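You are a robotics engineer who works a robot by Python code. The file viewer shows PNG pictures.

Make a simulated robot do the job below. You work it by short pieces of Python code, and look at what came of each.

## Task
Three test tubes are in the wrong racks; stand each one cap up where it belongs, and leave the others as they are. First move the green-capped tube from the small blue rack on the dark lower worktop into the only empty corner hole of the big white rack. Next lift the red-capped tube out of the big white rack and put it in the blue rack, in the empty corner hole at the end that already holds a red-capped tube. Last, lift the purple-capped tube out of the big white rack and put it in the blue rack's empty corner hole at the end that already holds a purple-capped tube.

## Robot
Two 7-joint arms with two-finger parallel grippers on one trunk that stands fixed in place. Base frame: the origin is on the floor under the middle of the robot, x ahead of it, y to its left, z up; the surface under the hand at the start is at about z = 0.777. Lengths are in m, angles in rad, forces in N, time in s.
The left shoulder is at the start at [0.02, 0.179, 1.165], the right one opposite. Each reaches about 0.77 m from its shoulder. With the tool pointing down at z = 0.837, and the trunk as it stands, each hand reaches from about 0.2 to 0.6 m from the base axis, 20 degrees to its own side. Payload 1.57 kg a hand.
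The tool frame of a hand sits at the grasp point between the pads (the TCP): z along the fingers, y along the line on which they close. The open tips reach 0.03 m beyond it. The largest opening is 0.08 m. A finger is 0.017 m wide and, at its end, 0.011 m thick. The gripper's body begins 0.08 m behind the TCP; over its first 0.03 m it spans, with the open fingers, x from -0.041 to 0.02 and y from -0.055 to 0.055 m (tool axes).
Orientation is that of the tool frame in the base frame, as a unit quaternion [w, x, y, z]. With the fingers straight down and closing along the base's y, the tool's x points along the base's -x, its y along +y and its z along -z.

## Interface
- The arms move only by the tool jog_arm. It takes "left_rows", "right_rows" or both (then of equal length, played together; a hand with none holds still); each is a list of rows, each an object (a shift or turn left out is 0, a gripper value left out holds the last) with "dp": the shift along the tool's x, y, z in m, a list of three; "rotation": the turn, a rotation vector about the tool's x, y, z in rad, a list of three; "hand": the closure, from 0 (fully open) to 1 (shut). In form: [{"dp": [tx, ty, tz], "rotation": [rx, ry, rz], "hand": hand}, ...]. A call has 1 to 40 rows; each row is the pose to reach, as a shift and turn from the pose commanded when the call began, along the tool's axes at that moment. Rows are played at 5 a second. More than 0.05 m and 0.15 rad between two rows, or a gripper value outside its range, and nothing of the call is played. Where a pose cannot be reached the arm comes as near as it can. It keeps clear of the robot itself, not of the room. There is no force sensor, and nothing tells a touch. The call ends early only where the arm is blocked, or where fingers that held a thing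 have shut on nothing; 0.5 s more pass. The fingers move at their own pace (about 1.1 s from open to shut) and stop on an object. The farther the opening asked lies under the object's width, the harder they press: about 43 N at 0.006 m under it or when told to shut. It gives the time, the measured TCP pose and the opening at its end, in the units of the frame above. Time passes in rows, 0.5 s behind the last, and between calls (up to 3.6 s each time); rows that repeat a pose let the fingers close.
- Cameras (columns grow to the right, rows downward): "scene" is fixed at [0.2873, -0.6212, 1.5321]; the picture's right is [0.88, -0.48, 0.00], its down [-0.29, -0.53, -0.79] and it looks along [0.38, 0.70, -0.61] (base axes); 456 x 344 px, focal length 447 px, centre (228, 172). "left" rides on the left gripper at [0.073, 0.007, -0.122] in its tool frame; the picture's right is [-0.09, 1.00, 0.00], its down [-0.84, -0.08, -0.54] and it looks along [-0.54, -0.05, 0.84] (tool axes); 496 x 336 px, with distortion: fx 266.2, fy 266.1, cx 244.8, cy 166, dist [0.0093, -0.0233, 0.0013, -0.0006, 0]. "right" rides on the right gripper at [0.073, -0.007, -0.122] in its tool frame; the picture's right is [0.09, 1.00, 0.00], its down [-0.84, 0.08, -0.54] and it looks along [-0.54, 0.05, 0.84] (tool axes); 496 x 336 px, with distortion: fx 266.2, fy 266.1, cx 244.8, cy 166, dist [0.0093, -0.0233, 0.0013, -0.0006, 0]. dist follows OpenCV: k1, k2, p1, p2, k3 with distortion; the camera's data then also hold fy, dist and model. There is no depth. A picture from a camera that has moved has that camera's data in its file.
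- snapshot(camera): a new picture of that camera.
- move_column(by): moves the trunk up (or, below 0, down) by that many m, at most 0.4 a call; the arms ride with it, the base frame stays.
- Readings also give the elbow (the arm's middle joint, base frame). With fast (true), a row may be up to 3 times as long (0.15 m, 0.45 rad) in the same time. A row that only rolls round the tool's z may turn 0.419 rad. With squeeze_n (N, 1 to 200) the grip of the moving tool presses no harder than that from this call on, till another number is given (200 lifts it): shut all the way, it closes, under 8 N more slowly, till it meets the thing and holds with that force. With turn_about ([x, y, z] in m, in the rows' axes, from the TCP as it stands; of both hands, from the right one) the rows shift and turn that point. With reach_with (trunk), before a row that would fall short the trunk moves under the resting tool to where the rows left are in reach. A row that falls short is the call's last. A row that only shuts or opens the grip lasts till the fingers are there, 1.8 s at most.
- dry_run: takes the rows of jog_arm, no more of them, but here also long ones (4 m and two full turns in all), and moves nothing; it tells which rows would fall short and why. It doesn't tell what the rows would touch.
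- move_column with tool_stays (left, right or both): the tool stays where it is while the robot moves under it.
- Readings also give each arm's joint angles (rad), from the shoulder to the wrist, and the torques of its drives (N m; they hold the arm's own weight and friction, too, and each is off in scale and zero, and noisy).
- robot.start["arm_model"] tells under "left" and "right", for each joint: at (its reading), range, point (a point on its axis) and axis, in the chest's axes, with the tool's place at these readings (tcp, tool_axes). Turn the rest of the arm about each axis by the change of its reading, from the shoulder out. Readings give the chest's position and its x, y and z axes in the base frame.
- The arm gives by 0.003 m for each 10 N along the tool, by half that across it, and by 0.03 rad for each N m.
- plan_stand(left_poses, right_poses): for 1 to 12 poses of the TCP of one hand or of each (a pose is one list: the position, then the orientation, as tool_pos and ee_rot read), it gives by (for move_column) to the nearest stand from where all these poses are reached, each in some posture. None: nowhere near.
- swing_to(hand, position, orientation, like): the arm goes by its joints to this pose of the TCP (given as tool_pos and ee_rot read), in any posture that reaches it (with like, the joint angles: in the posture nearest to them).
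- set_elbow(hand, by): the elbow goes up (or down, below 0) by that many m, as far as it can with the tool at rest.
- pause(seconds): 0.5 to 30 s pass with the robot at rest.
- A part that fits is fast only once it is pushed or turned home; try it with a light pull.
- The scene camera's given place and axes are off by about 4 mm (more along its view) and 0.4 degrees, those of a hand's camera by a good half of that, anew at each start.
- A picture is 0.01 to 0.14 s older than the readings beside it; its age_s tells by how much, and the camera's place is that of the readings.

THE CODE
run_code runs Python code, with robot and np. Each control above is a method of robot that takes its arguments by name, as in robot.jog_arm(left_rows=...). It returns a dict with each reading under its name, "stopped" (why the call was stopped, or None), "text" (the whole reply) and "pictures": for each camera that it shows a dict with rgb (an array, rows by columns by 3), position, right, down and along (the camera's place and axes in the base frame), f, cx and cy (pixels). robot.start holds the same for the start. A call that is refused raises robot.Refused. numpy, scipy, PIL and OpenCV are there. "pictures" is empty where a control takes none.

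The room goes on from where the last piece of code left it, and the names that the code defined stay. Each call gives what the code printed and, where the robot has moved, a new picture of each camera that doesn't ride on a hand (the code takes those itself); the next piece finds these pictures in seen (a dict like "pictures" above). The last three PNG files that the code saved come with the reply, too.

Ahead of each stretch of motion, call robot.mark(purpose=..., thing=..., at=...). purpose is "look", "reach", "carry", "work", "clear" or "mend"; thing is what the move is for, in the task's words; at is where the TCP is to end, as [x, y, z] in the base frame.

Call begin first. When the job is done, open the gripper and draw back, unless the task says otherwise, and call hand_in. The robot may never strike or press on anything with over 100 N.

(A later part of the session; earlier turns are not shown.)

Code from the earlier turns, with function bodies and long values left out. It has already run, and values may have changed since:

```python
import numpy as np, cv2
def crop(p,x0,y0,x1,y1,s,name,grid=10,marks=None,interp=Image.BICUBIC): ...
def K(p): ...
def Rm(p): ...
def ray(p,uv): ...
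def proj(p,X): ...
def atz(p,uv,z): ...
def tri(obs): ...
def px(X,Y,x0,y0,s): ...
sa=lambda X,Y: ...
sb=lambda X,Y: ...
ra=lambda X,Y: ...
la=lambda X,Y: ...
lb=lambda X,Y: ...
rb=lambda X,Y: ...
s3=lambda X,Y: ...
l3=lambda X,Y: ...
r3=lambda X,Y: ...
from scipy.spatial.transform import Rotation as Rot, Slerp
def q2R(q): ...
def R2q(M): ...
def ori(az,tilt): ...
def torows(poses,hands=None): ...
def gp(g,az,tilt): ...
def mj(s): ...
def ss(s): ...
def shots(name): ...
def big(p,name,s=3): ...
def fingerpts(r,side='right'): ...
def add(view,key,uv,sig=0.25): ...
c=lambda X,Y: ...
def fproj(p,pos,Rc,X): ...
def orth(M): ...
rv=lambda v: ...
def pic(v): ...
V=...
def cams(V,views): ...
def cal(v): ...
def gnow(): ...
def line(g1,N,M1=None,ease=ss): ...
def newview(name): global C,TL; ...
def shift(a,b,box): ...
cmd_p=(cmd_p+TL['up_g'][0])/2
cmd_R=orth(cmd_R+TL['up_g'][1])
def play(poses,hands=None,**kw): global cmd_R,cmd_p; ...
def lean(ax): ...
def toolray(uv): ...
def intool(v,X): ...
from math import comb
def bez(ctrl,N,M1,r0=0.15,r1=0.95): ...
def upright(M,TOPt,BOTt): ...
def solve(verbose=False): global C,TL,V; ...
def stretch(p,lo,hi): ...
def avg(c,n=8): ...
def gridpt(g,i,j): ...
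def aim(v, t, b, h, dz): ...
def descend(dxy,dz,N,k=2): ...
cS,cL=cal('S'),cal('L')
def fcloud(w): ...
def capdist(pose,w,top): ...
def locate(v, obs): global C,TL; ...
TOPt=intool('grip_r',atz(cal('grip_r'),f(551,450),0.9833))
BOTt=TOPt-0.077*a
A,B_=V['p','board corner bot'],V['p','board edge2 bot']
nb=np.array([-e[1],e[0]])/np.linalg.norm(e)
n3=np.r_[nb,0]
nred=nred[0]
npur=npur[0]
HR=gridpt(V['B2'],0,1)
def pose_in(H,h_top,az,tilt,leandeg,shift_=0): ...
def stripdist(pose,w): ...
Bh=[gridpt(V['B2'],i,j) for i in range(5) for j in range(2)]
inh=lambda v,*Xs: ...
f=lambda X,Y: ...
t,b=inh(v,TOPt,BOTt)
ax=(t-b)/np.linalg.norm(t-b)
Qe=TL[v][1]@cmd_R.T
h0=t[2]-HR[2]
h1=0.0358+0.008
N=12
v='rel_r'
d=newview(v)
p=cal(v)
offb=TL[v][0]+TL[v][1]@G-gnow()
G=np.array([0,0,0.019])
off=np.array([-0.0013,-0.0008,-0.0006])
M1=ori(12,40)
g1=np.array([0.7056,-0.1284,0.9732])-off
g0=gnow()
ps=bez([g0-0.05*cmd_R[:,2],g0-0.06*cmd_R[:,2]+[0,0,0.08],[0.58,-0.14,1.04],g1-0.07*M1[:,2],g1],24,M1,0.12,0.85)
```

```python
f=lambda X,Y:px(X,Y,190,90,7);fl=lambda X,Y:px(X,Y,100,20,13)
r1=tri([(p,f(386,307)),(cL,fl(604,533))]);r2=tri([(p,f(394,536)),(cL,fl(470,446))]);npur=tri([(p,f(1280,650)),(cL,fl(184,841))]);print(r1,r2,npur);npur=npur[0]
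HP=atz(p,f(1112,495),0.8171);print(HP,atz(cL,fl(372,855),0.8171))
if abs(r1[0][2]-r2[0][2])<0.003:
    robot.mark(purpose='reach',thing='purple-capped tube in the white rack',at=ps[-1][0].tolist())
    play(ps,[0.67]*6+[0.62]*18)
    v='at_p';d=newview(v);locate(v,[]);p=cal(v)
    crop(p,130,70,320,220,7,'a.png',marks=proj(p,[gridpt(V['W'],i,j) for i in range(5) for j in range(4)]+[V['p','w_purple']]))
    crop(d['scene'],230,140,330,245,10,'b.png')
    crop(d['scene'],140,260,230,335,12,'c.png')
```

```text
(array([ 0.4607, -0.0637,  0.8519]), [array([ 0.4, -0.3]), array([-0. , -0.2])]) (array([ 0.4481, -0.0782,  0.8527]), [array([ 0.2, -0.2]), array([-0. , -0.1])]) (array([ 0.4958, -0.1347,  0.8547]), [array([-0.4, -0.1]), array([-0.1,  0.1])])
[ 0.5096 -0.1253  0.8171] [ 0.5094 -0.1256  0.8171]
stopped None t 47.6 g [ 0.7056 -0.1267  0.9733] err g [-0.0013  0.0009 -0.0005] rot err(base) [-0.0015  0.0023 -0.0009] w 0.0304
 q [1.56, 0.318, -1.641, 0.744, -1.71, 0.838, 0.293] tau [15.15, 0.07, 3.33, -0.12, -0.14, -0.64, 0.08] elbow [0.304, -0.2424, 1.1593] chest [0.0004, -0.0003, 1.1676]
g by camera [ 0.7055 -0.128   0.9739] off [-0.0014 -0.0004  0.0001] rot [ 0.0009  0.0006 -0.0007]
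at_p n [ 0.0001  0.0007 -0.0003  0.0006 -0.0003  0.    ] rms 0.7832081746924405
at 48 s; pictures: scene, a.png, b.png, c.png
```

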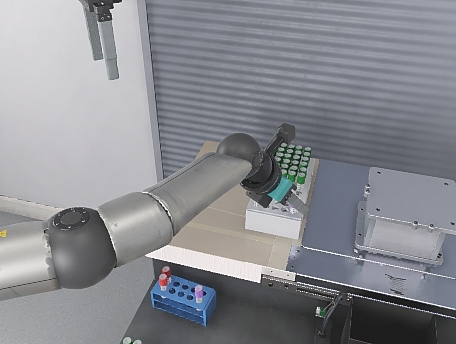

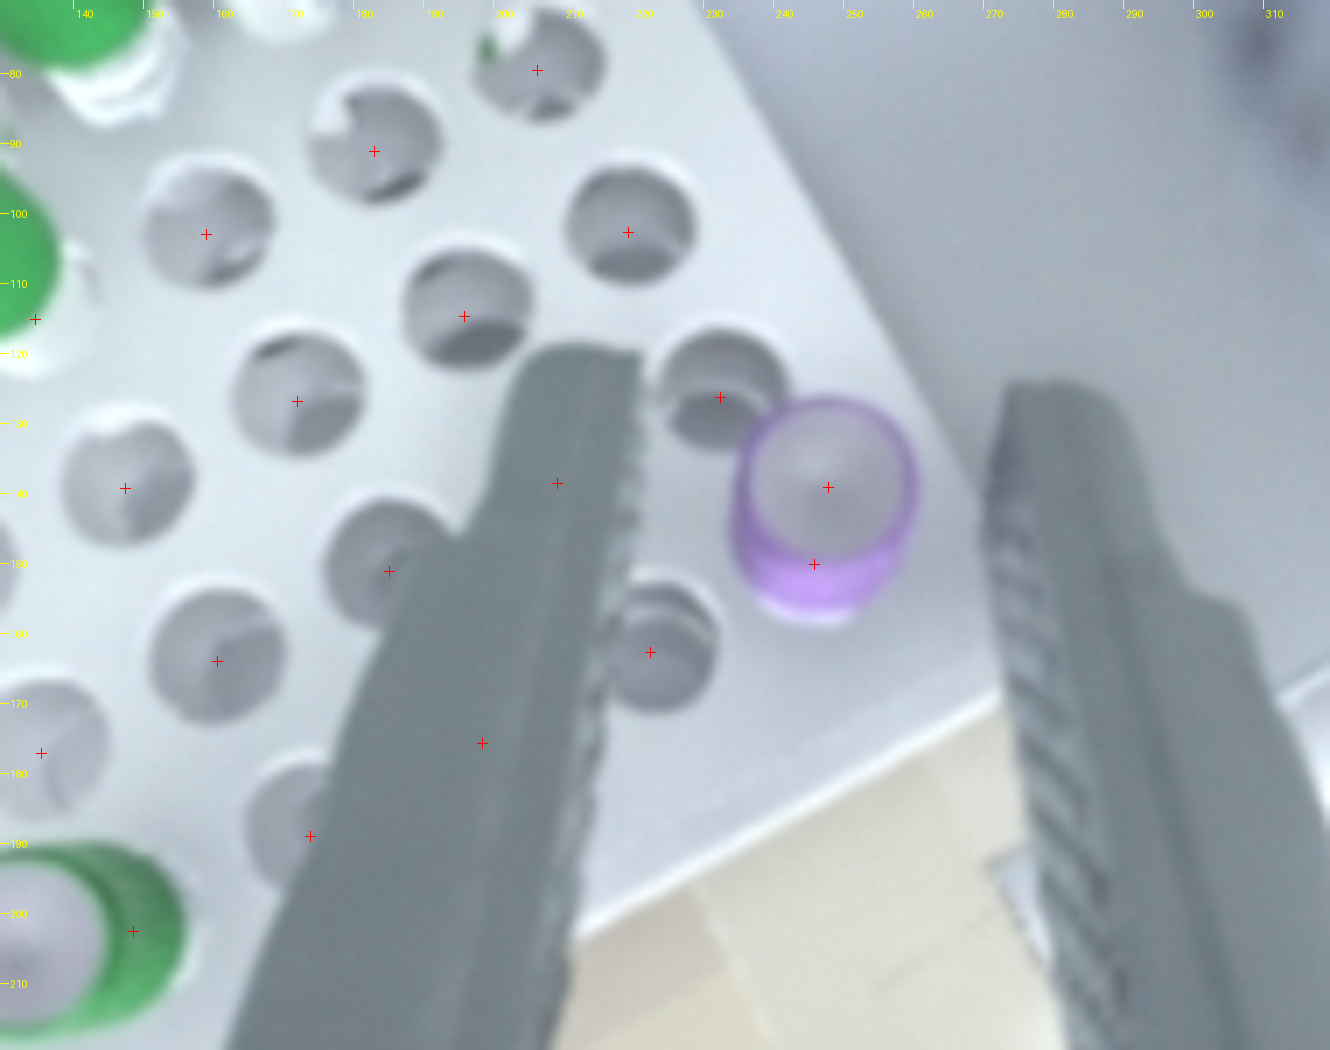

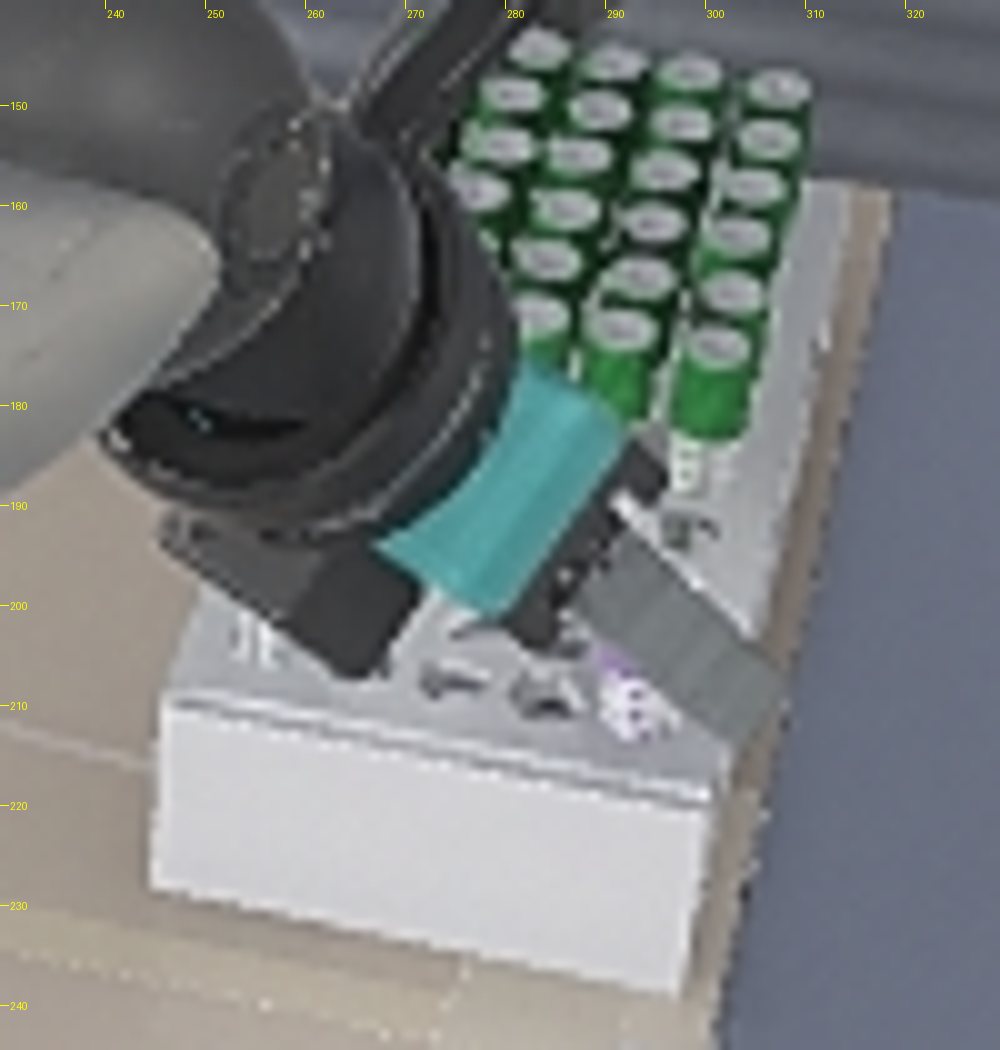

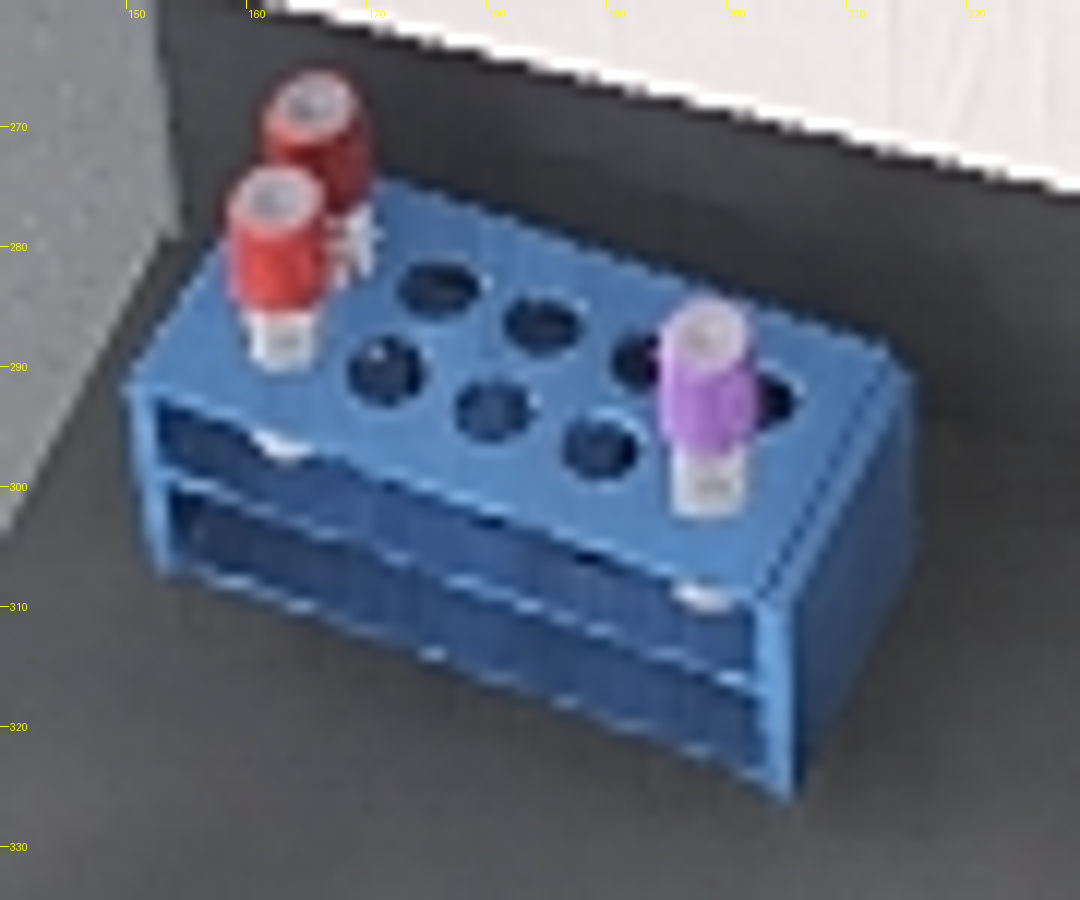

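```python
ps=line(gnow()+[0.0002,-0.0008,-0.0004],2);ps+=[ps[-1]]
r=play(ps,[0.68,0.73,1.0],squeeze_n=30)
v='grip_p';d=newview(v);locate(v,[]);p=cal(v)
crop(avg('right'),130,70,320,220,7,'a.png',marks=proj(p,[gridpt(V['W'],i,j) for i in range(5) for j in range(4)]))
```

```text
stopped None t 49.0 g [ 0.7057 -0.1289  0.973 ] err g [-0.0014 -0.0005 -0.0004] rot err(base) [ 0.0006  0.0006 -0.0003] w 0.0145
 q [1.559, 0.319, -1.639, 0.742, -1.709, 0.834, 0.288] tau [14.46, -0.28, 3.26, -0.63, 0.04, -0.15, -0.04] elbow [0.3082, -0.2458, 1.1636] chest [0.0002, -0.0003, 1.1676]
g by camera [ 0.706  -0.128   0.9727] off [-0.0011  0.0004 -0.0007] rot [ 0.0012 -0.0009 -0.0019]
grip_p n [-0.0001 -0.0004  0.0002  0.0006 -0.0001  0.0005] rms 0.5268956819967996
at 49 s; pictures: scene, a.png
```

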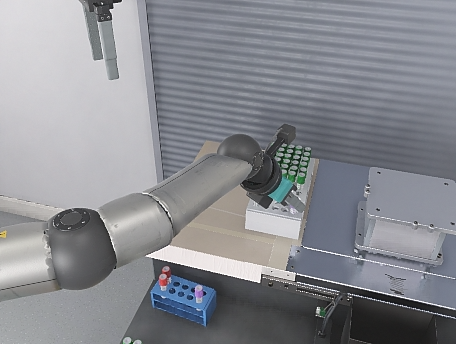

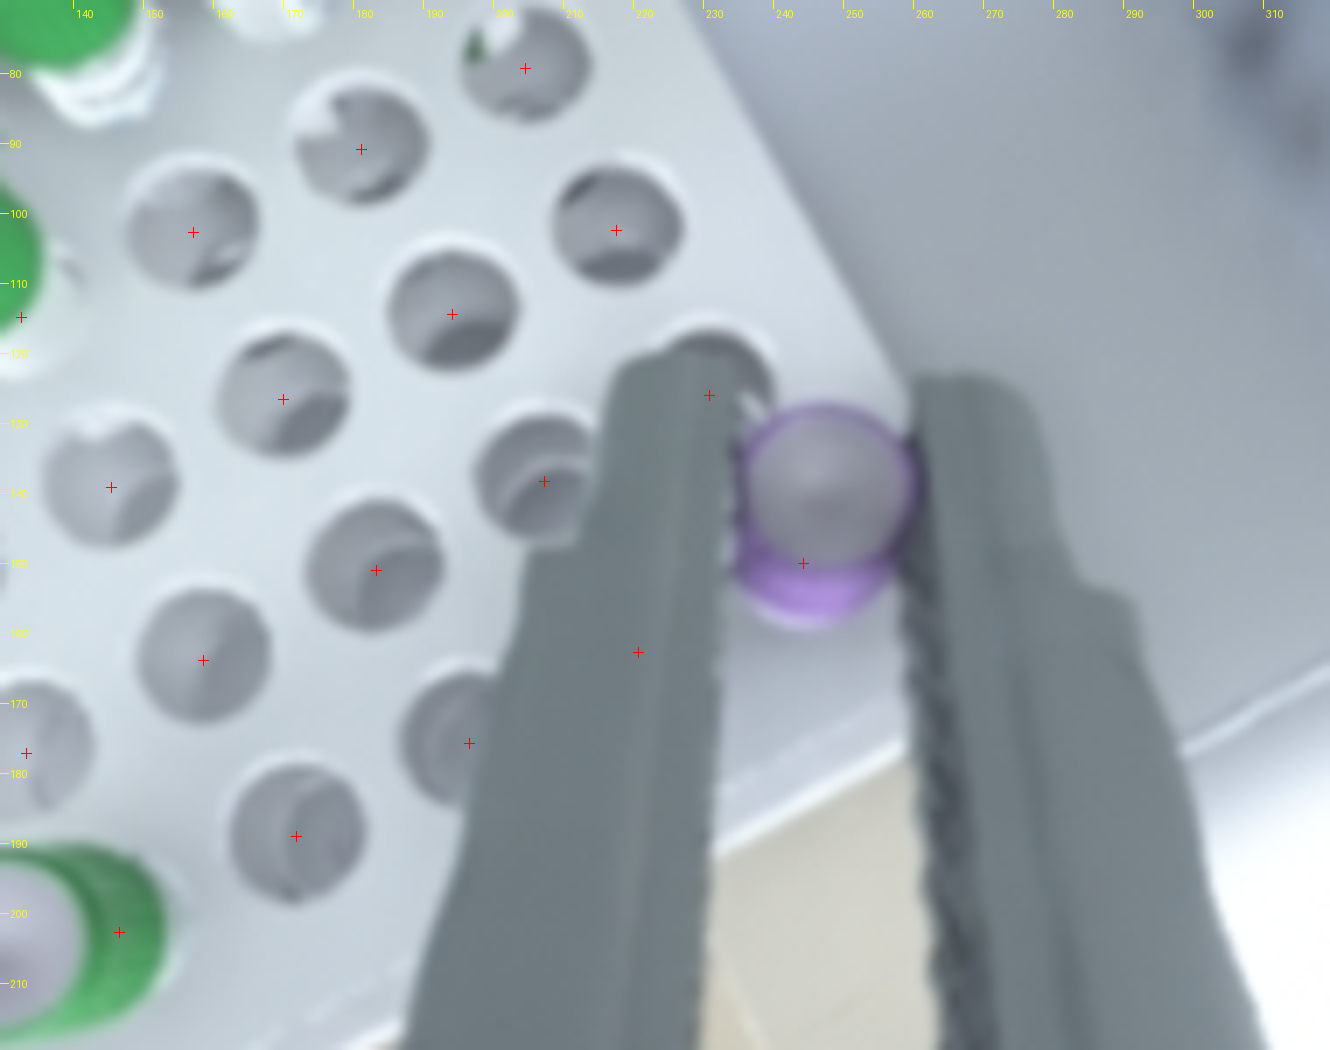

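```python
f=lambda X,Y:px(X,Y,130,70,7)
TOPt=intool(v,atz(p,f(827,488),0.9835));MIDt=intool(v,atz(p,f(803,562),0.9478))
a=(TOPt-MIDt)/np.linalg.norm(TOPt-MIDt);BOTt=TOPt-0.077*a;print(TOPt,a,np.degrees(np.arctan2(a[0],-a[2])))
npur=tri([(cS,sa(707,336)[1]),(cL,fl(184,841)),(cal('rel_r'),px(1280,650,190,90,7))]);print(npur);npur=npur[0];npur[2]=0.853
HP=np.array([0.5094,-0.1254,0.8171]);print('to neighbour',npur-HP,np.degrees(np.arctan2(*(HP-npur)[1::-1])),'strip',nb@(A-HP)[:2])
for az in (37,39,41):
  for ln in (0,-1.5):
    print(az,ln,'strip',round(1000*min(stripdist(pose_in(HP,h,az,40,ln),0.0146) for h in np.arange(.04,.09,.003)),1),'neighbour',[round(1000*capdist(pose_in(HP,.0358+h,az,40,ln),0.0146,npur),1) for h in (0,.003,.006,.009)])
off=np.array([-0.0012,-0.0003,-0.0008])
p1,M1=pose_in(HP,0.083+0.008,40,40,-0.7);g1=p1+M1@G-off;g0=gnow()
def path(c,N,M1,r0,r1):
    a=np.r_[0,np.cumsum(np.linalg.norm(np.diff(c,axis=0),axis=1))];a/=a[-1]
    w=Rot.from_matrix(M1@cmd_R.T).as_rotvec();out=[]
    for i in range(1,N+1):
        s=ss(i/N);g=np.array([np.interp(s,a,c[:,k]) for k in range(3)]);M=rv(w*ss(np.clip((s-r0)/(r1-r0),0,1)))@cmd_R;out.append((g-M@G,M))
    return out
def bz(ctrl):
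    ctrl=np.array(ctrl,float);n=len(ctrl)-1;t=np.linspace(0,1,400);return sum(comb(n,k)*(t**k*(1-t)**(n-k))[:,None]*ctrl[k] for k in range(n+1))
ga=g0+[-0.0004,0,0.05];gb=g1+0.0015*n3+[0,0,0.04]
c=np.vstack([[g0],bz([ga,ga+[0,0,0.045],ga+[-0.04,0,0.045],gb+[0,0,0.14],gb+[0,0,0.07],gb]),[g1]])
ps=path(c,28,M1,0.16,0.8)
for p_,M in ps:
    bb=p_+off+M@BOTt;print(bb,round(nb@(A-bb)[:2],4),round(np.linalg.norm((bb-npur)[:2]),4))
print(robot.dry_run(right_rows=torows(ps))['text'])
```

```text
[ 0.0062 -0.      0.0103] [ 0.6285 -0.0055 -0.7778] 38.94141740016133
(array([ 0.4963, -0.1355,  0.8529]), [array([ 0. , -0.1]), array([0. , 0.1]), array([-0.5,  0.4])])
to neighbour [-0.0131 -0.0101  0.0359] 37.64632843231422 strip 0.020163487818137742
37 0 strip 3.6 neighbour [np.float64(-0.9), np.float64(-0.8), np.float64(-0.3), np.float64(0.6)]
37 -1.5 strip 2.5 neighbour [np.float64(-1.0), np.float64(-0.7), np.float64(-0.0), np.float64(1.1)]
39 0 strip 4.2 neighbour [np.float64(-1.1), np.float64(-1.0), np.float64(-0.5), np.float64(0.4)]
39 -1.5 strip 3.1 neighbour [np.float64(-1.0), np.float64(-0.7), np.float64(0.0), np.float64(1.1)]
41 0 strip 4.8 neighbour [np.float64(-1.7), np.float64(-1.5), np.float64(-0.7), np.float64(-0.0)]
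41 -1.5 strip 3.6 neighbour [np.float64(-1.6), np.float64(-1.1), np.float64(-0.4), np.float64(0.7)]
[ 0.7066 -0.1289  0.9077] -0.117 0.2103
[ 0.7065 -0.1289  0.9118] -0.1169 0.2103
[ 0.7065 -0.1289  0.9185] -0.1169 0.2102
[ 0.7064 -0.1289  0.9274] -0.1169 0.2102
[ 0.7063 -0.1289  0.9384] -0.1168 0.2101
[ 0.7062 -0.1289  0.9513] -0.1167 0.21
[ 0.7052 -0.1289  0.9658] -0.116 0.209
[ 0.6975 -0.1288  0.9796] -0.1106 0.2012
[ 0.6826 -0.1286  0.9882] -0.1002 0.1863
[ 0.6647 -0.1282  0.9926] -0.0878 0.1685
[ 0.6454 -0.1277  0.9942] -0.0745 0.1493
[ 0.6254 -0.1272  0.9938] -0.0607 0.1294
[ 0.6052 -0.1267  0.9913] -0.0468 0.1092
[ 0.5851 -0.1262  0.9867] -0.0329 0.0892
[ 0.5658 -0.1257  0.9796] -0.0195 0.0701
[ 0.548  -0.1252  0.9696] -0.0073 0.0527
[ 0.5331 -0.1248  0.9565] 0.003 0.0383
[ 0.5221 -0.1246  0.9407] 0.0105 0.028
[ 0.5154 -0.1244  0.9237] 0.0152 0.0221
[ 0.5121 -0.1243  0.9067] 0.0175 0.0193
[ 0.5108 -0.1242  0.8907] 0.0183 0.0183
[ 0.5106 -0.1242  0.8762] 0.0185 0.0182
[ 0.5104 -0.1244  0.8633] 0.0188 0.0179
[ 0.5101 -0.1247  0.8522] 0.0192 0.0175
[ 0.5098 -0.125   0.8433] 0.0195 0.0171
[ 0.5097 -0.1251  0.8367] 0.0198 0.0169
[ 0.5096 -0.1252  0.8325] 0.0199 0.0167
[ 0.5095 -0.1253  0.8311] 0.02 0.0167
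every row is in reach
at 49 s; pictures: scene
```

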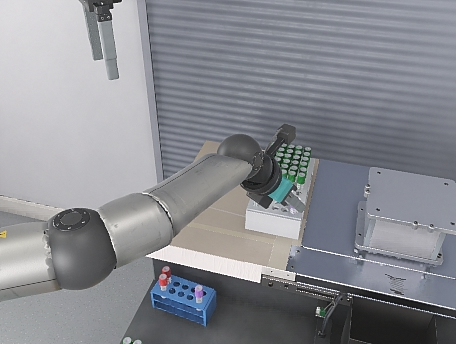

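```python
p1,M1=pose_in(HP,0.083+0.008,39,40,-0.7);g1=p1+M1@G-off
ga=g0+[-0.0004,0,0.057];gb=g1+0.0015*n3+[0,0,0.04]
c=np.vstack([[g0],bz([ga,ga+[0,0,0.04],ga+[-0.04,0,0.04],gb+[0,0,0.14],gb+[0,0,0.07],gb]),[g1]])
ps=path(c,30,M1,0.17,0.8)
robot.mark(purpose='carry',thing='purple-capped tube',at=pose_in(HP,0.043,39,40,-1.5)[0].tolist())
play(ps)
v='hov_p';d=newview(v);locate(v,[]);p=cal(v)
crop(avg('right'),130,100,300,210,8,'a.png',marks=proj(p,[HP,npur,r1[0],r2[0]]))
crop(avg('left'),80,40,160,120,13,'b.png',marks=proj(cL,[HP]+inh(v,TOPt,BOTt)))
crop(d['scene'],140,240,240,335,11,'c.png',marks=proj(cS,[HP]+inh(v,TOPt,BOTt)))
```

```text
stopped None t 55.4 g [ 0.5108 -0.1257  0.8965] err g [-0.001  -0.0017 -0.0017] rot err(base) [ 0.0007 -0.0041  0.0006] w 0.0145
 q [1.457, 0.939, -1.731, 1.796, -1.887, 0.688, 0.305] tau [11.01, -0.2, 6.04, 0.09, 0.03, -0.5, 0.04] elbow [0.2131, -0.3999, 1.1399] chest [0.0003, -0.0004, 1.1673]
g by camera [ 0.5111 -0.1243  0.8974] off [-0.0007 -0.0003 -0.0009] rot [ 0.0003 -0.004  -0.0001]
hov_p n [-0.0002 -0.0007 -0.0004  0.0001 -0.0001  0.0002] rms 0.714662881410105
at 56 s; pictures: scene, a.png, b.png, c.png
```

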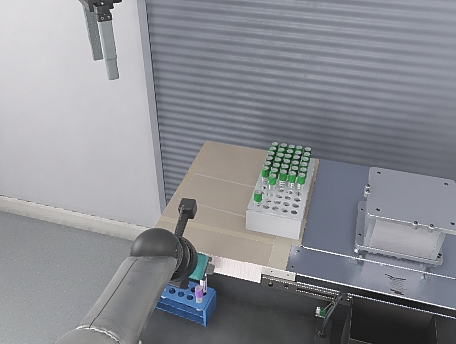

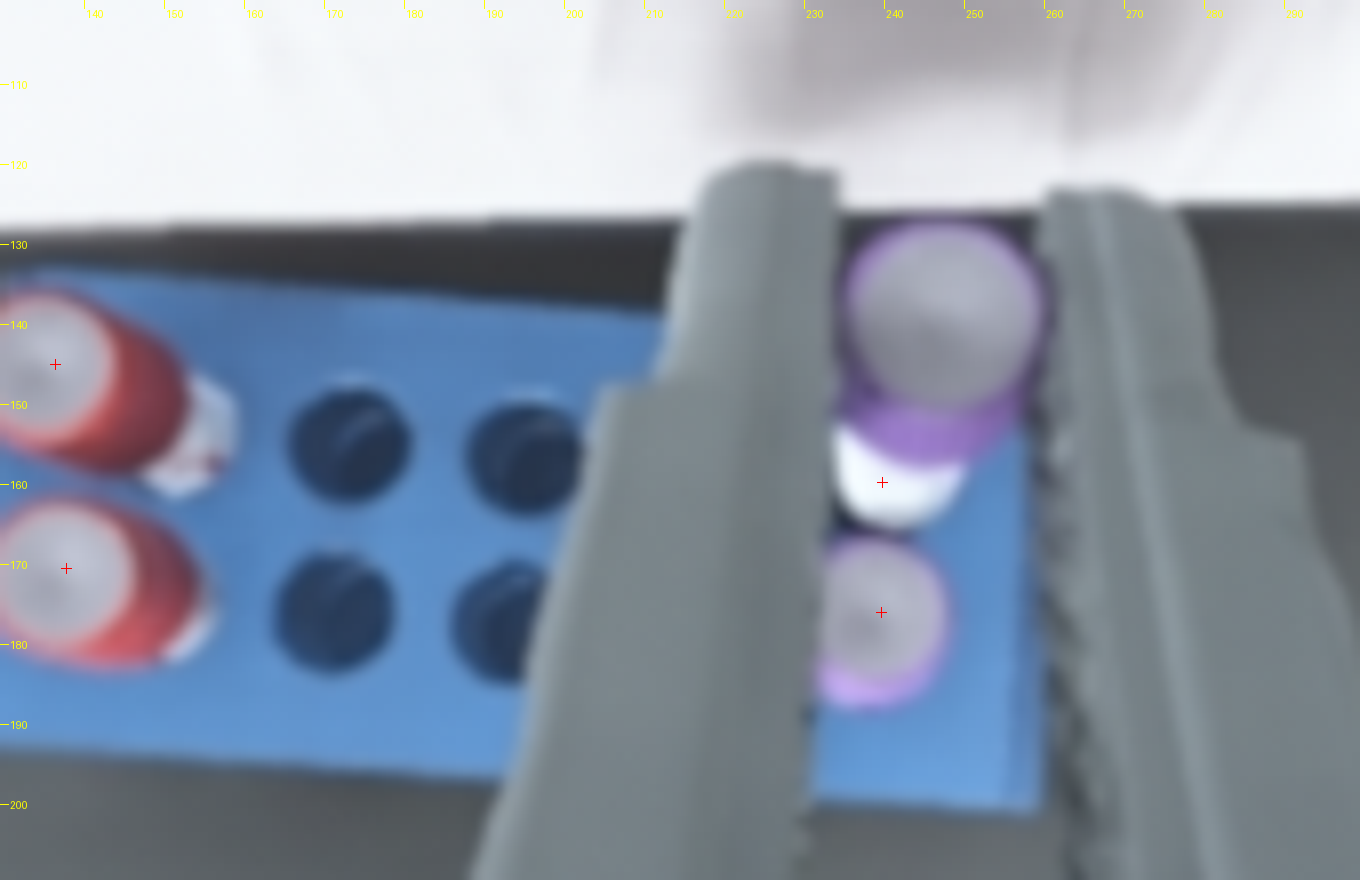

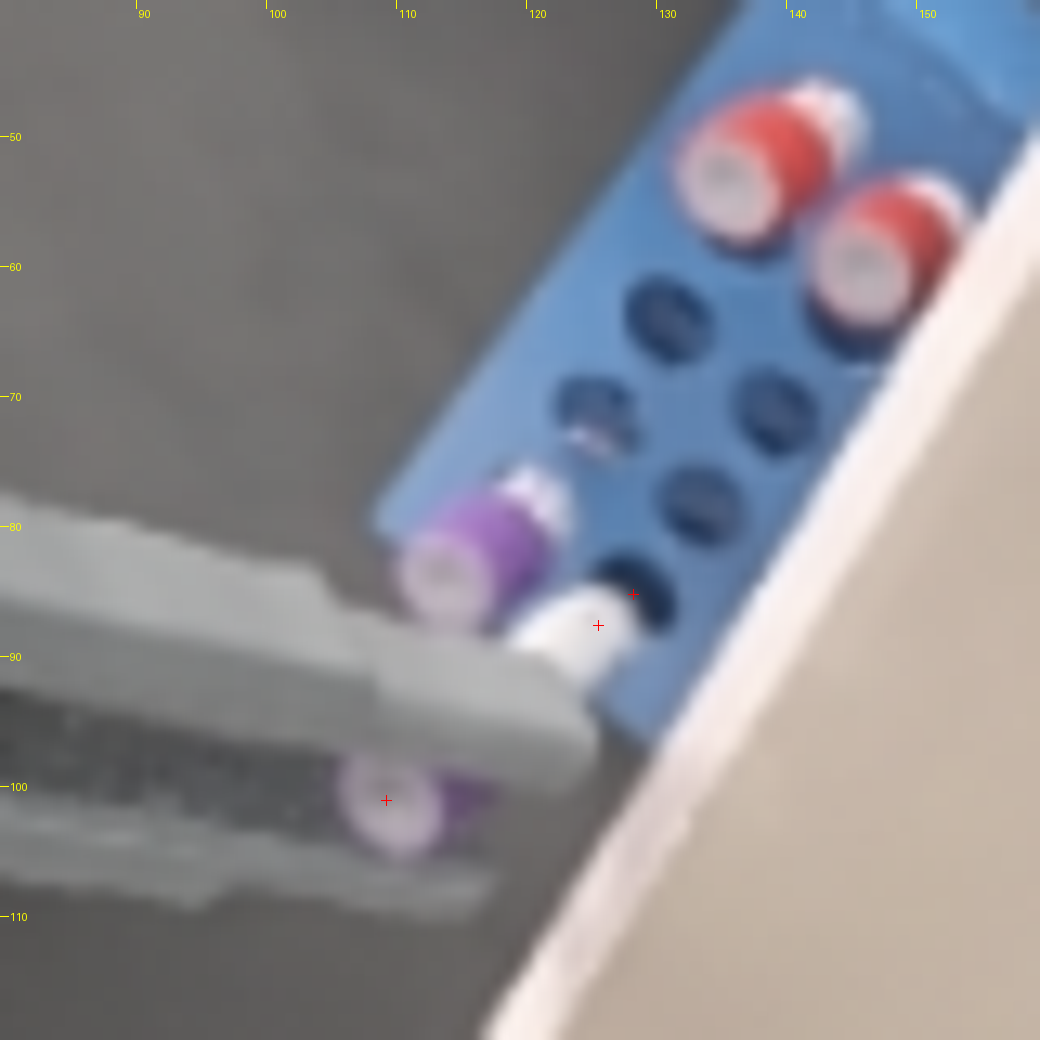

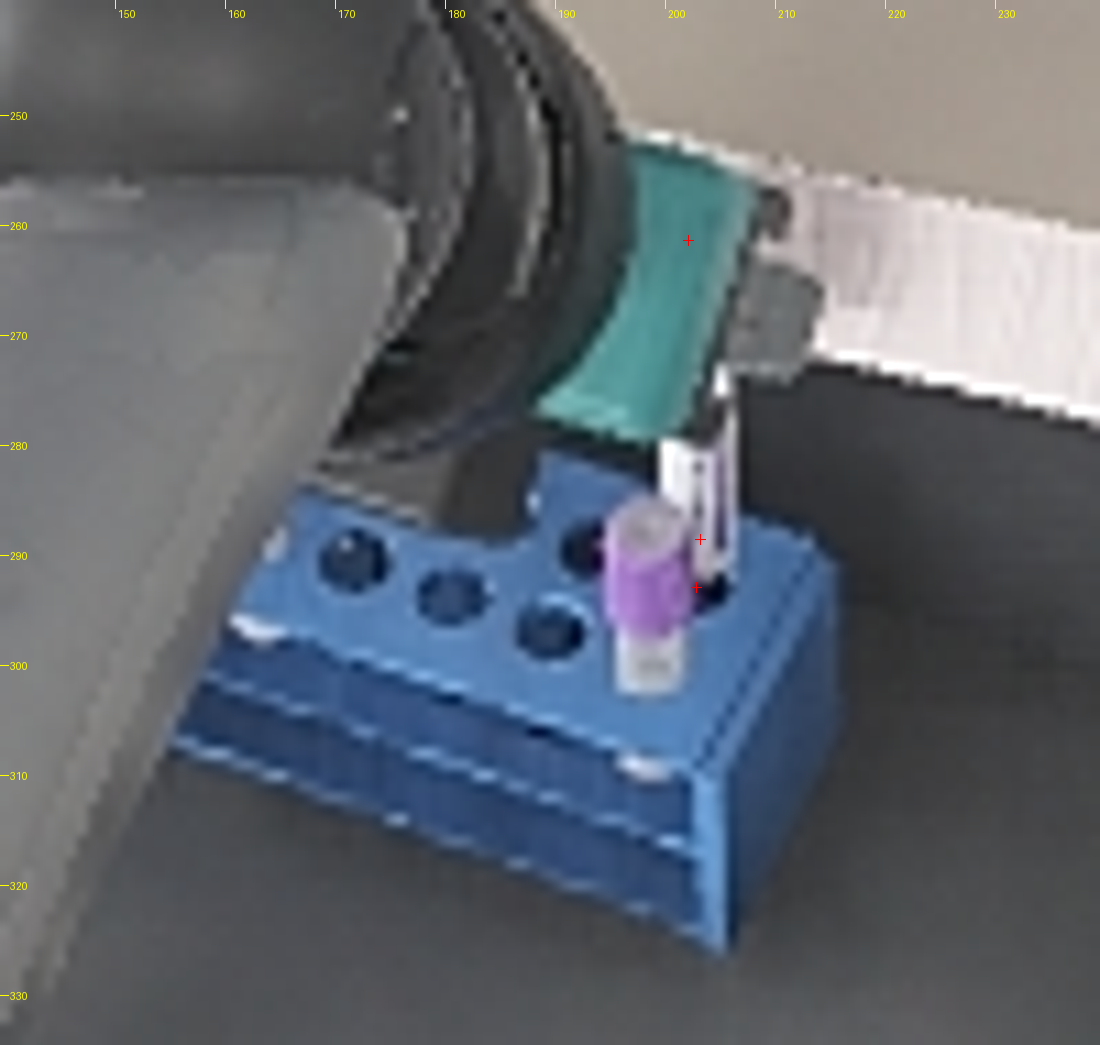

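```python
f=lambda X,Y:px(X,Y,130,100,8);fr=lambda X,Y:px(X,Y,190,90,7);fs=lambda X,Y:px(X,Y,140,260,12);fl2=lambda X,Y:px(X,Y,80,40,13)
del V['B2'];V['B3']=V['B']+[0.001,-0.001,0,0,0]
for k,u in {(1,1):(349,445),(2,1):(526,460),(1,0):(334,614),(2,0):(510,624)}.items(): add('hov_p',('B3',)+k,f(*u),0.3)
for k,u in {(3,1):(932,468),(4,1):(1112,495),(3,0):(911,646),(1,0):(538,592)}.items(): add('rel_r',('B3',)+k,fr(*u),0.3)
for k,u in {(1,1):(438,290),(2,1):(542,326),(1,0):(386,372),(2,0):(492,410),(3,0):(599,450)}.items(): add('S',('B3',)+k,fs(*u),0.3)
for k,u in {(2,0):(668,319),(2,1):(775,412),(3,1):(702,507)}.items(): add('L',('B3',)+k,fl2(*u),0.3)
add('hov_p','npur',f(880,612),.3);add('rel_r','npur',fr(1280,650),.4);add('S','npur',fs(707,336));add('L','npur',fl2(445,580))
solve();cS,cL=cal('S'),cal('L');p=cal(v)
HP=gridpt(V['B3'],4,1);npur=V['p','npur'];print(HP,npur,proj(p,[HP]))
t,b=inh(v,TOPt,BOTt);ax=(t-b)/np.linalg.norm(t-b);print('top',t,'bot',b,'ax',ax,'axis at plate - hole',b+ax*(HP[2]-b[2])/ax[2]-HP)
print('label end predicted',proj(p,[t-0.07*ax]),'seen',f(896,468),'top',proj(p,[t]),f(945,318))
t2=atz(p,f(945,318),t[2]);b2=atz(p,f(896,466),t[2]-0.07);ax2=(t2-b2)/np.linalg.norm(t2-b2);print(ax2,b2+ax2*(HP[2]-b2[2])/ax2[2]-HP)
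```

```text
rms 0.6223146011089338
cS [-0.0015  0.0039 -0.0037 -0.0016 -0.0078  0.0033] +- [0.0017 0.0017 0.0011 0.0021 0.0021 0.0017]
cL [-0.0008  0.0006  0.0026  0.0021 -0.0027 -0.0028] +- [0.0011 0.0013 0.0009 0.0022 0.002  0.0016]
cR [-0.0019 -0.0008 -0.0006  0.0013 -0.0034 -0.002 ] +- [0.0004 0.0004 0.0006 0.0013 0.0013 0.0015]
mount [ 0.0002 -0.0001 -0.0001 -0.0001  0.0013 -0.0002] +- [0.0002 0.0002 0.0002 0.0006 0.0006 0.0006]
B [ 0.4449 -0.0773  0.8177  0.6985  0.0191] +- [0.0003 0.0003 0.0008 0.0033 0.0001]
W [ 0.6538 -0.077   0.9478  0.7857  0.0183  0.0191] +- [0.0004 0.0003 0.0007 0.0023 0.0001 0.0001]
('n', 'pre_g') [-0.0002  0.0003  0.0004 -0.0002  0.0003 -0.0005] +- [0.0003 0.0003 0.0003 0.0008 0.0008 0.0008]
('n', 'start') [ 0.      0.0002 -0.0002  0.0006 -0.0001  0.0004] +- [0.0004 0.0004 0.0003 0.0009 0.0008 0.0007]
('n', 'at_g') [ 0.0005 -0.0001  0.0002  0.0003 -0.0005 -0.0004] +- [0.0003 0.0003 0.0004 0.0008 0.0009 0.0009]
('n', 'grip_g') [ 0.0006 -0.0001  0.0001 -0.0007 -0.0005  0.0005] +- [0.0003 0.0003 0.0003 0.0009 0.0009 0.0009]
('n', 'up_g') [-0.0001 -0.0009 -0.0004  0.0009 -0.0008 -0.0004] +- [0.0003 0.0003 0.0004 0.0009 0.0009 0.0009]
('n', 'hov_g') [ 0.0003  0.0003  0.0003  0.0002 -0.0002 -0.0003] +- [0.0003 0.0003 0.0003 0.0008 0.0008 0.0008]
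('n', 'mouth_g') [ 0.      0.0006  0.0002 -0.0011  0.0005  0.0007] +- [0.0003 0.0003 0.0003 0.0009 0.0009 0.0009]
('n', 'in_g') [-0.0005  0.0006 -0.     -0.0001  0.0006 -0.0006] +- [0.0003 0.0003 0.0003 0.0008 0.0009 0.0009]
('n', 'rel_r') [-0.0003  0.0003 -0.0002 -0.0002  0.0008  0.0006] +- [0.0003 0.0003 0.0004 0.0008 0.0009 0.0009]
('n', 'hov_p') [ 0.     -0.0008 -0.0004  0.     -0.0003  0.    ] +- [0.0003 0.0003 0.0004 0.0008 0.0008 0.0008]
B3 [ 0.4461 -0.0774  0.8177  0.6789  0.0191] +- [0.0003 0.0003 0.0008 0.0044 0.0001]
  out ('pre_g', ('B', 2, 0)) [-0.0981  0.6417]
[ 0.5088 -0.1248  0.8177] [ 0.4964 -0.1355  0.8526] [[238.6627 159.8366]]
top [ 0.5107 -0.1255  0.9075] bot [ 0.5103 -0.1262  0.8306] ax [0.0045 0.0084 1.    ] axis at plate - hole [ 0.0014 -0.0015  0.    ]
label end predicted [[241.9697 156.7124]] seen [241.5 158. ] top [[247.6786 139.2293]] [247.625 139.25 ]
[0.0167 0.0129 0.9998] [ 0.0003 -0.0018  0.    ]
at 56 s; pictures: none, as the robot has not moved
```

```python
axm=(ax+2*ax2);axm/=np.linalg.norm(axm);e=t+axm*(HP[2]-t[2])/axm[2]-HP;print(e,axm)
D=t[2]-(0.8527+0.0075);g0=gnow();ps=[];N=13
for i in range(1,N+1):
    g=g0-e*min(1,i/1.5)-axm*D*ss(i/N);ps.append((g-cmd_R@G,cmd_R))
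offp=TL[v][0]-cmd_p
sd=[round(1000*stripdist((q[0]+offp,TL[v][1]),.0146),1) for q in ps];print(sd,[round(1000*capdist((q[0]+offp,TL[v][1]),.0146,npur),1) for q in ps])
if min(sd)>2.4:
    play(ps)
    v='in_p';d=newview(v);locate(v,[]);p=cal(v)
    Bh=[gridpt(V['B3'],i,j) for i in range(5) for j in range(2)]
    crop(avg('right'),90,90,290,215,7,'a.png',marks=proj(p,Bh+[npur]))
    crop(avg('left'),80,40,160,120,13,'b.png',marks=proj(cL,[HP]+inh(v,TOPt)))
    crop(d['scene'],140,240,240,335,11,'c.png',marks=proj(cS,[HP]+inh(v,TOPt)))
    print(inh(v,TOPt,BOTt))
```

```text
[ 0.0007 -0.0017  0.    ] [0.0126 0.0114 0.9999]
[np.float64(12.8), np.float64(11.9), np.float64(10.9), np.float64(9.7), np.float64(8.2), np.float64(6.6), np.float64(5.0), np.float64(3.4), np.float64(5.2), np.float64(7.9), np.float64(10.1), np.float64(11.5), np.float64(12.0)] [np.float64(31.9), np.float64(29.8), np.float64(26.7), np.float64(22.9), np.float64(18.8), np.float64(14.9), np.float64(11.6), np.float64(8.4), np.float64(5.5), np.float64(3.2), np.float64(1.5), np.float64(0.5), np.float64(0.3)]
stopped None t 58.6 g [ 0.5107 -0.1245  0.8493] err g [ 0.0002 -0.0017 -0.0016] rot err(base) [ 0.0007 -0.0041  0.0006] w 0.0145
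 q [1.351, 0.904, -1.745, 1.733, -1.981, 0.602, 0.328] tau [9.99, 1.38, 5.57, 0.95, -0.1, -0.46, 0.05] elbow [0.2173, -0.3901, 1.1154] chest [0.0003, -0.0004, 1.1673]
g by camera [ 0.5104 -0.1236  0.8486] off [-0.0001 -0.0008 -0.0023] rot [ 0.0006 -0.0056  0.0011]
in_p n [ 0.0002 -0.0004  0.0004  0.0004  0.0002 -0.0002] rms 0.5574058560582198
[array([ 0.5101, -0.1244,  0.8596]), array([ 0.5098, -0.125 ,  0.7826])]
at 59 s; pictures: scene, a.png, b.png, c.png
```

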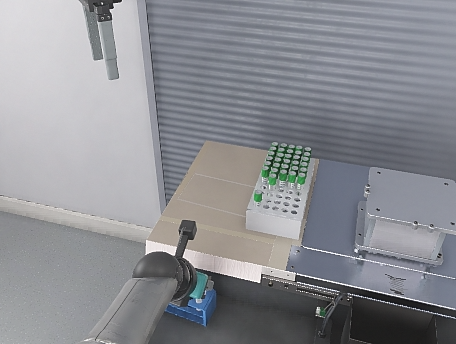

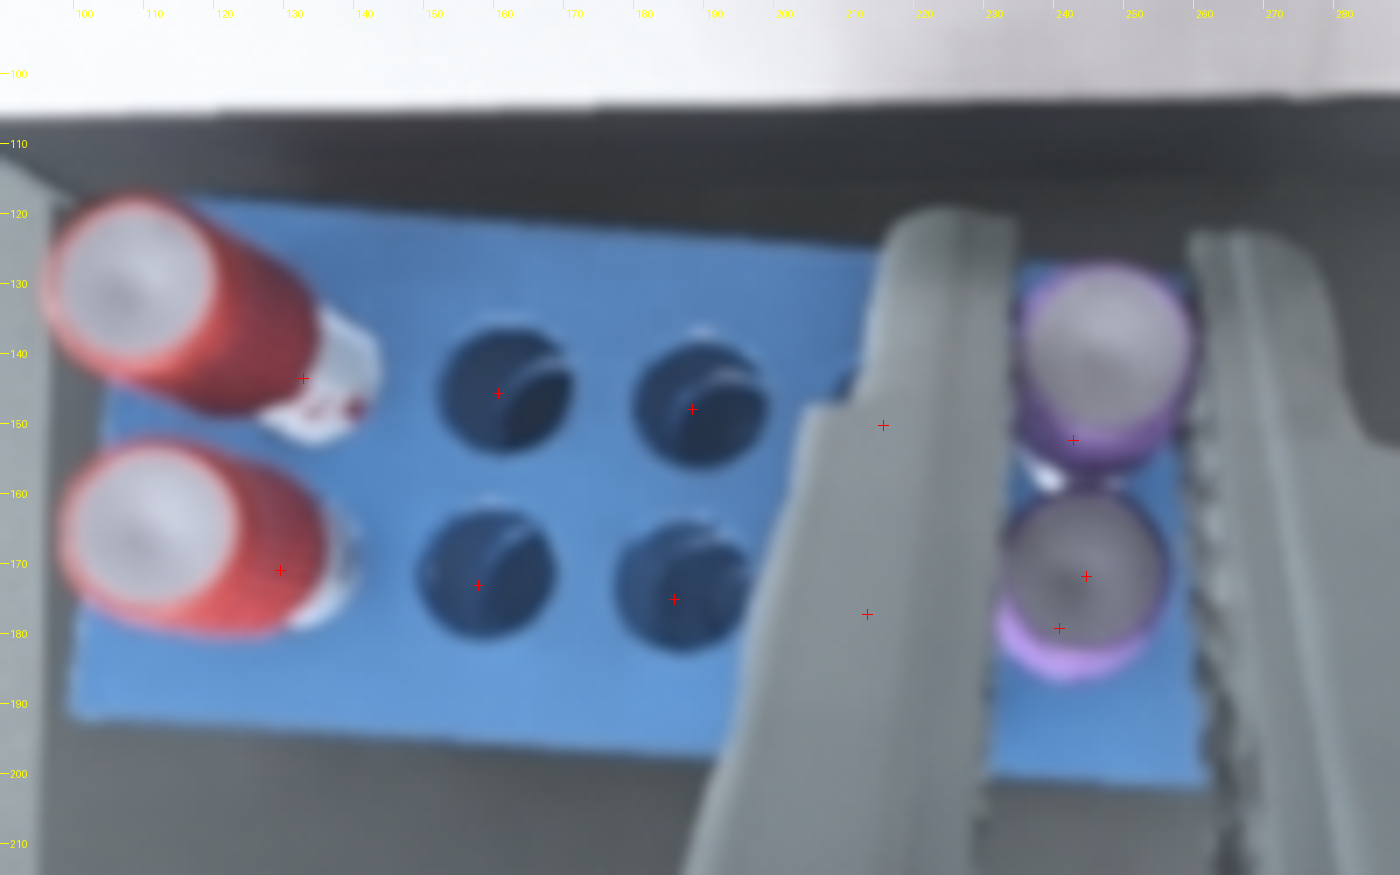

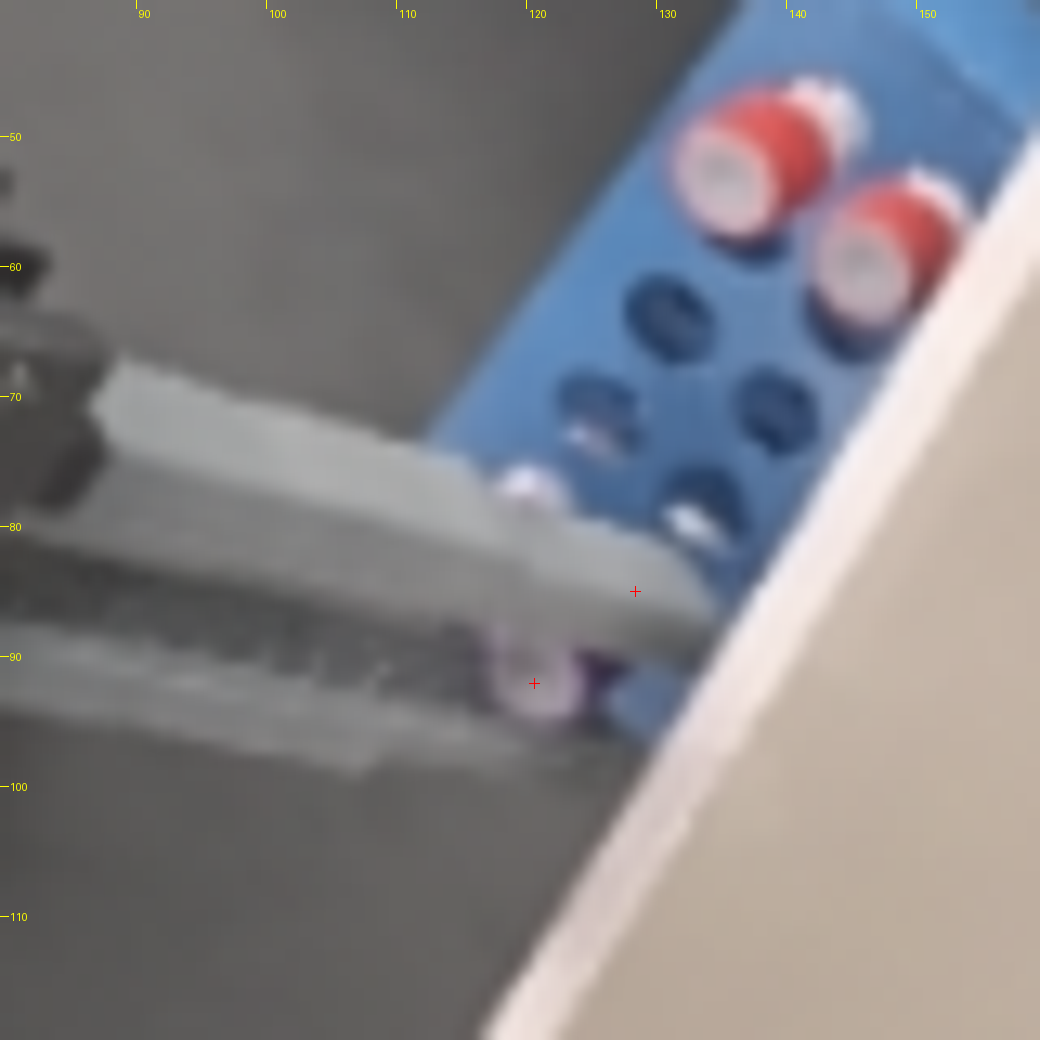

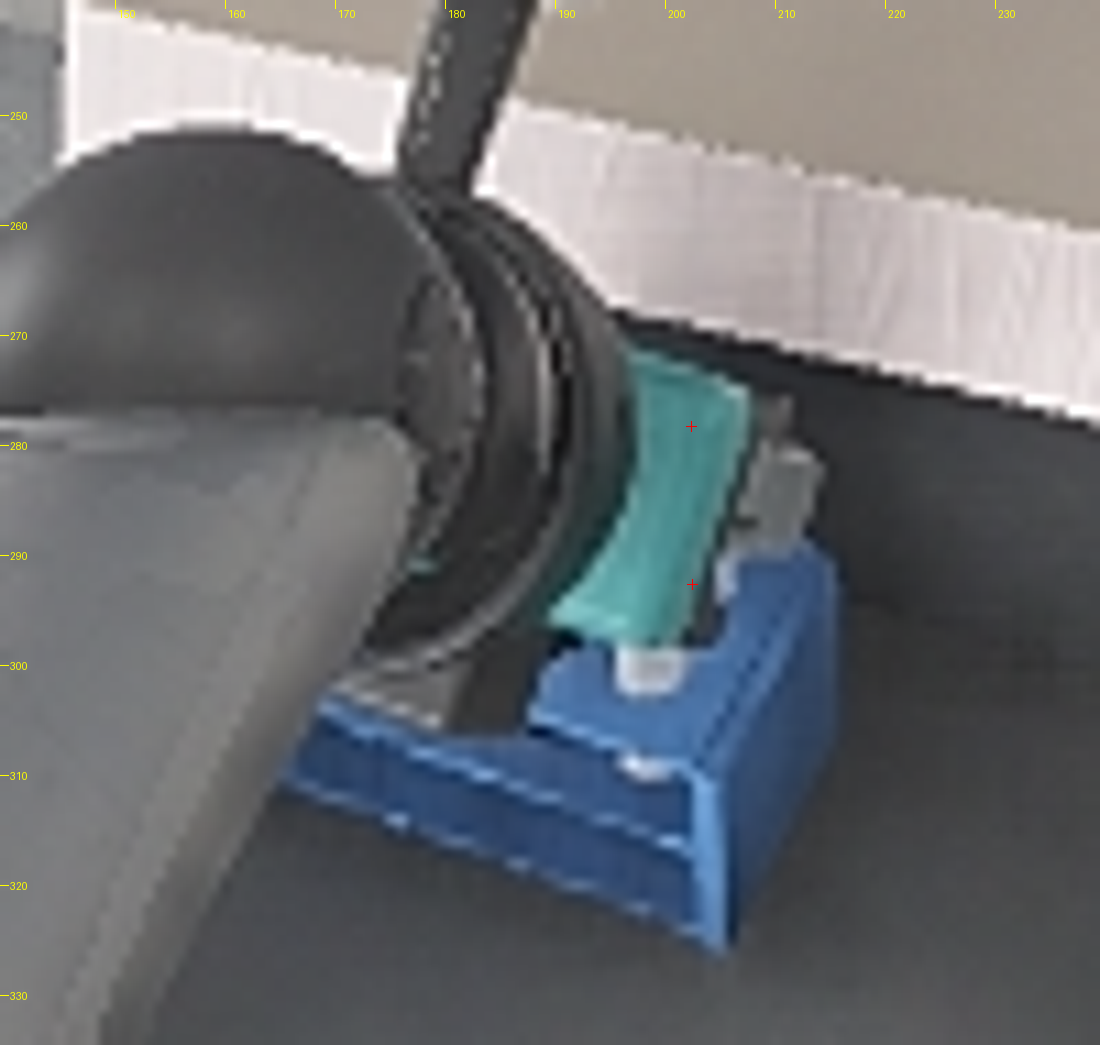

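```python
g0=gnow();g1=np.array([0.465,-0.16,1.04])
robot.mark(purpose='clear',thing='purple-capped tube',at=(g1-cmd_R@G).tolist())
ps=[(cmd_p,cmd_R)]+bez([g0-0.06*cmd_R[:,2],g1],14,cmd_R)
hands=[0.66]*5+list(np.linspace(0.6,0,10))
r=robot.dry_run(right_rows=torows(ps,hands));print(r['text'])
if 'every row' in r['text']:
    play(ps,hands)
    v='end';d=newview(v);locate(v,[]);p=cal(v)
    crop(avg('left'),100,20,190,110,12,'a.png')
    crop(avg('scene'),140,255,230,335,12,'b.png')
    crop(avg('scene'),235,135,325,245,10,'c.png')
```

```text
every row is in reach
stopped None t 62.7 g [ 0.4654 -0.1629  1.0392] err g [ 0.0004 -0.0029 -0.0008] rot err(base) [ 0.0001 -0.0043  0.0023] w 0.0801
 q [1.742, 1.164, -1.597, 2.019, -1.583, 1.002, 0.211] tau [8.68, -1.99, 5.7, -0.94, 0.03, -0.48, -0.03] elbow [0.1566, -0.4345, 1.1912] chest [0.0003, -0.0004, 1.1675]
g by camera [ 0.4632 -0.1621  1.0385] off [-0.0018 -0.0021 -0.0015] rot [-0.0001 -0.0051  0.0008]
end n [ 0.0011 -0.0004  0.0004 -0.0001 -0.0002  0.0005] rms 1.066819137863767
at 63 s; pictures: scene, a.png, b.png, c.png
```

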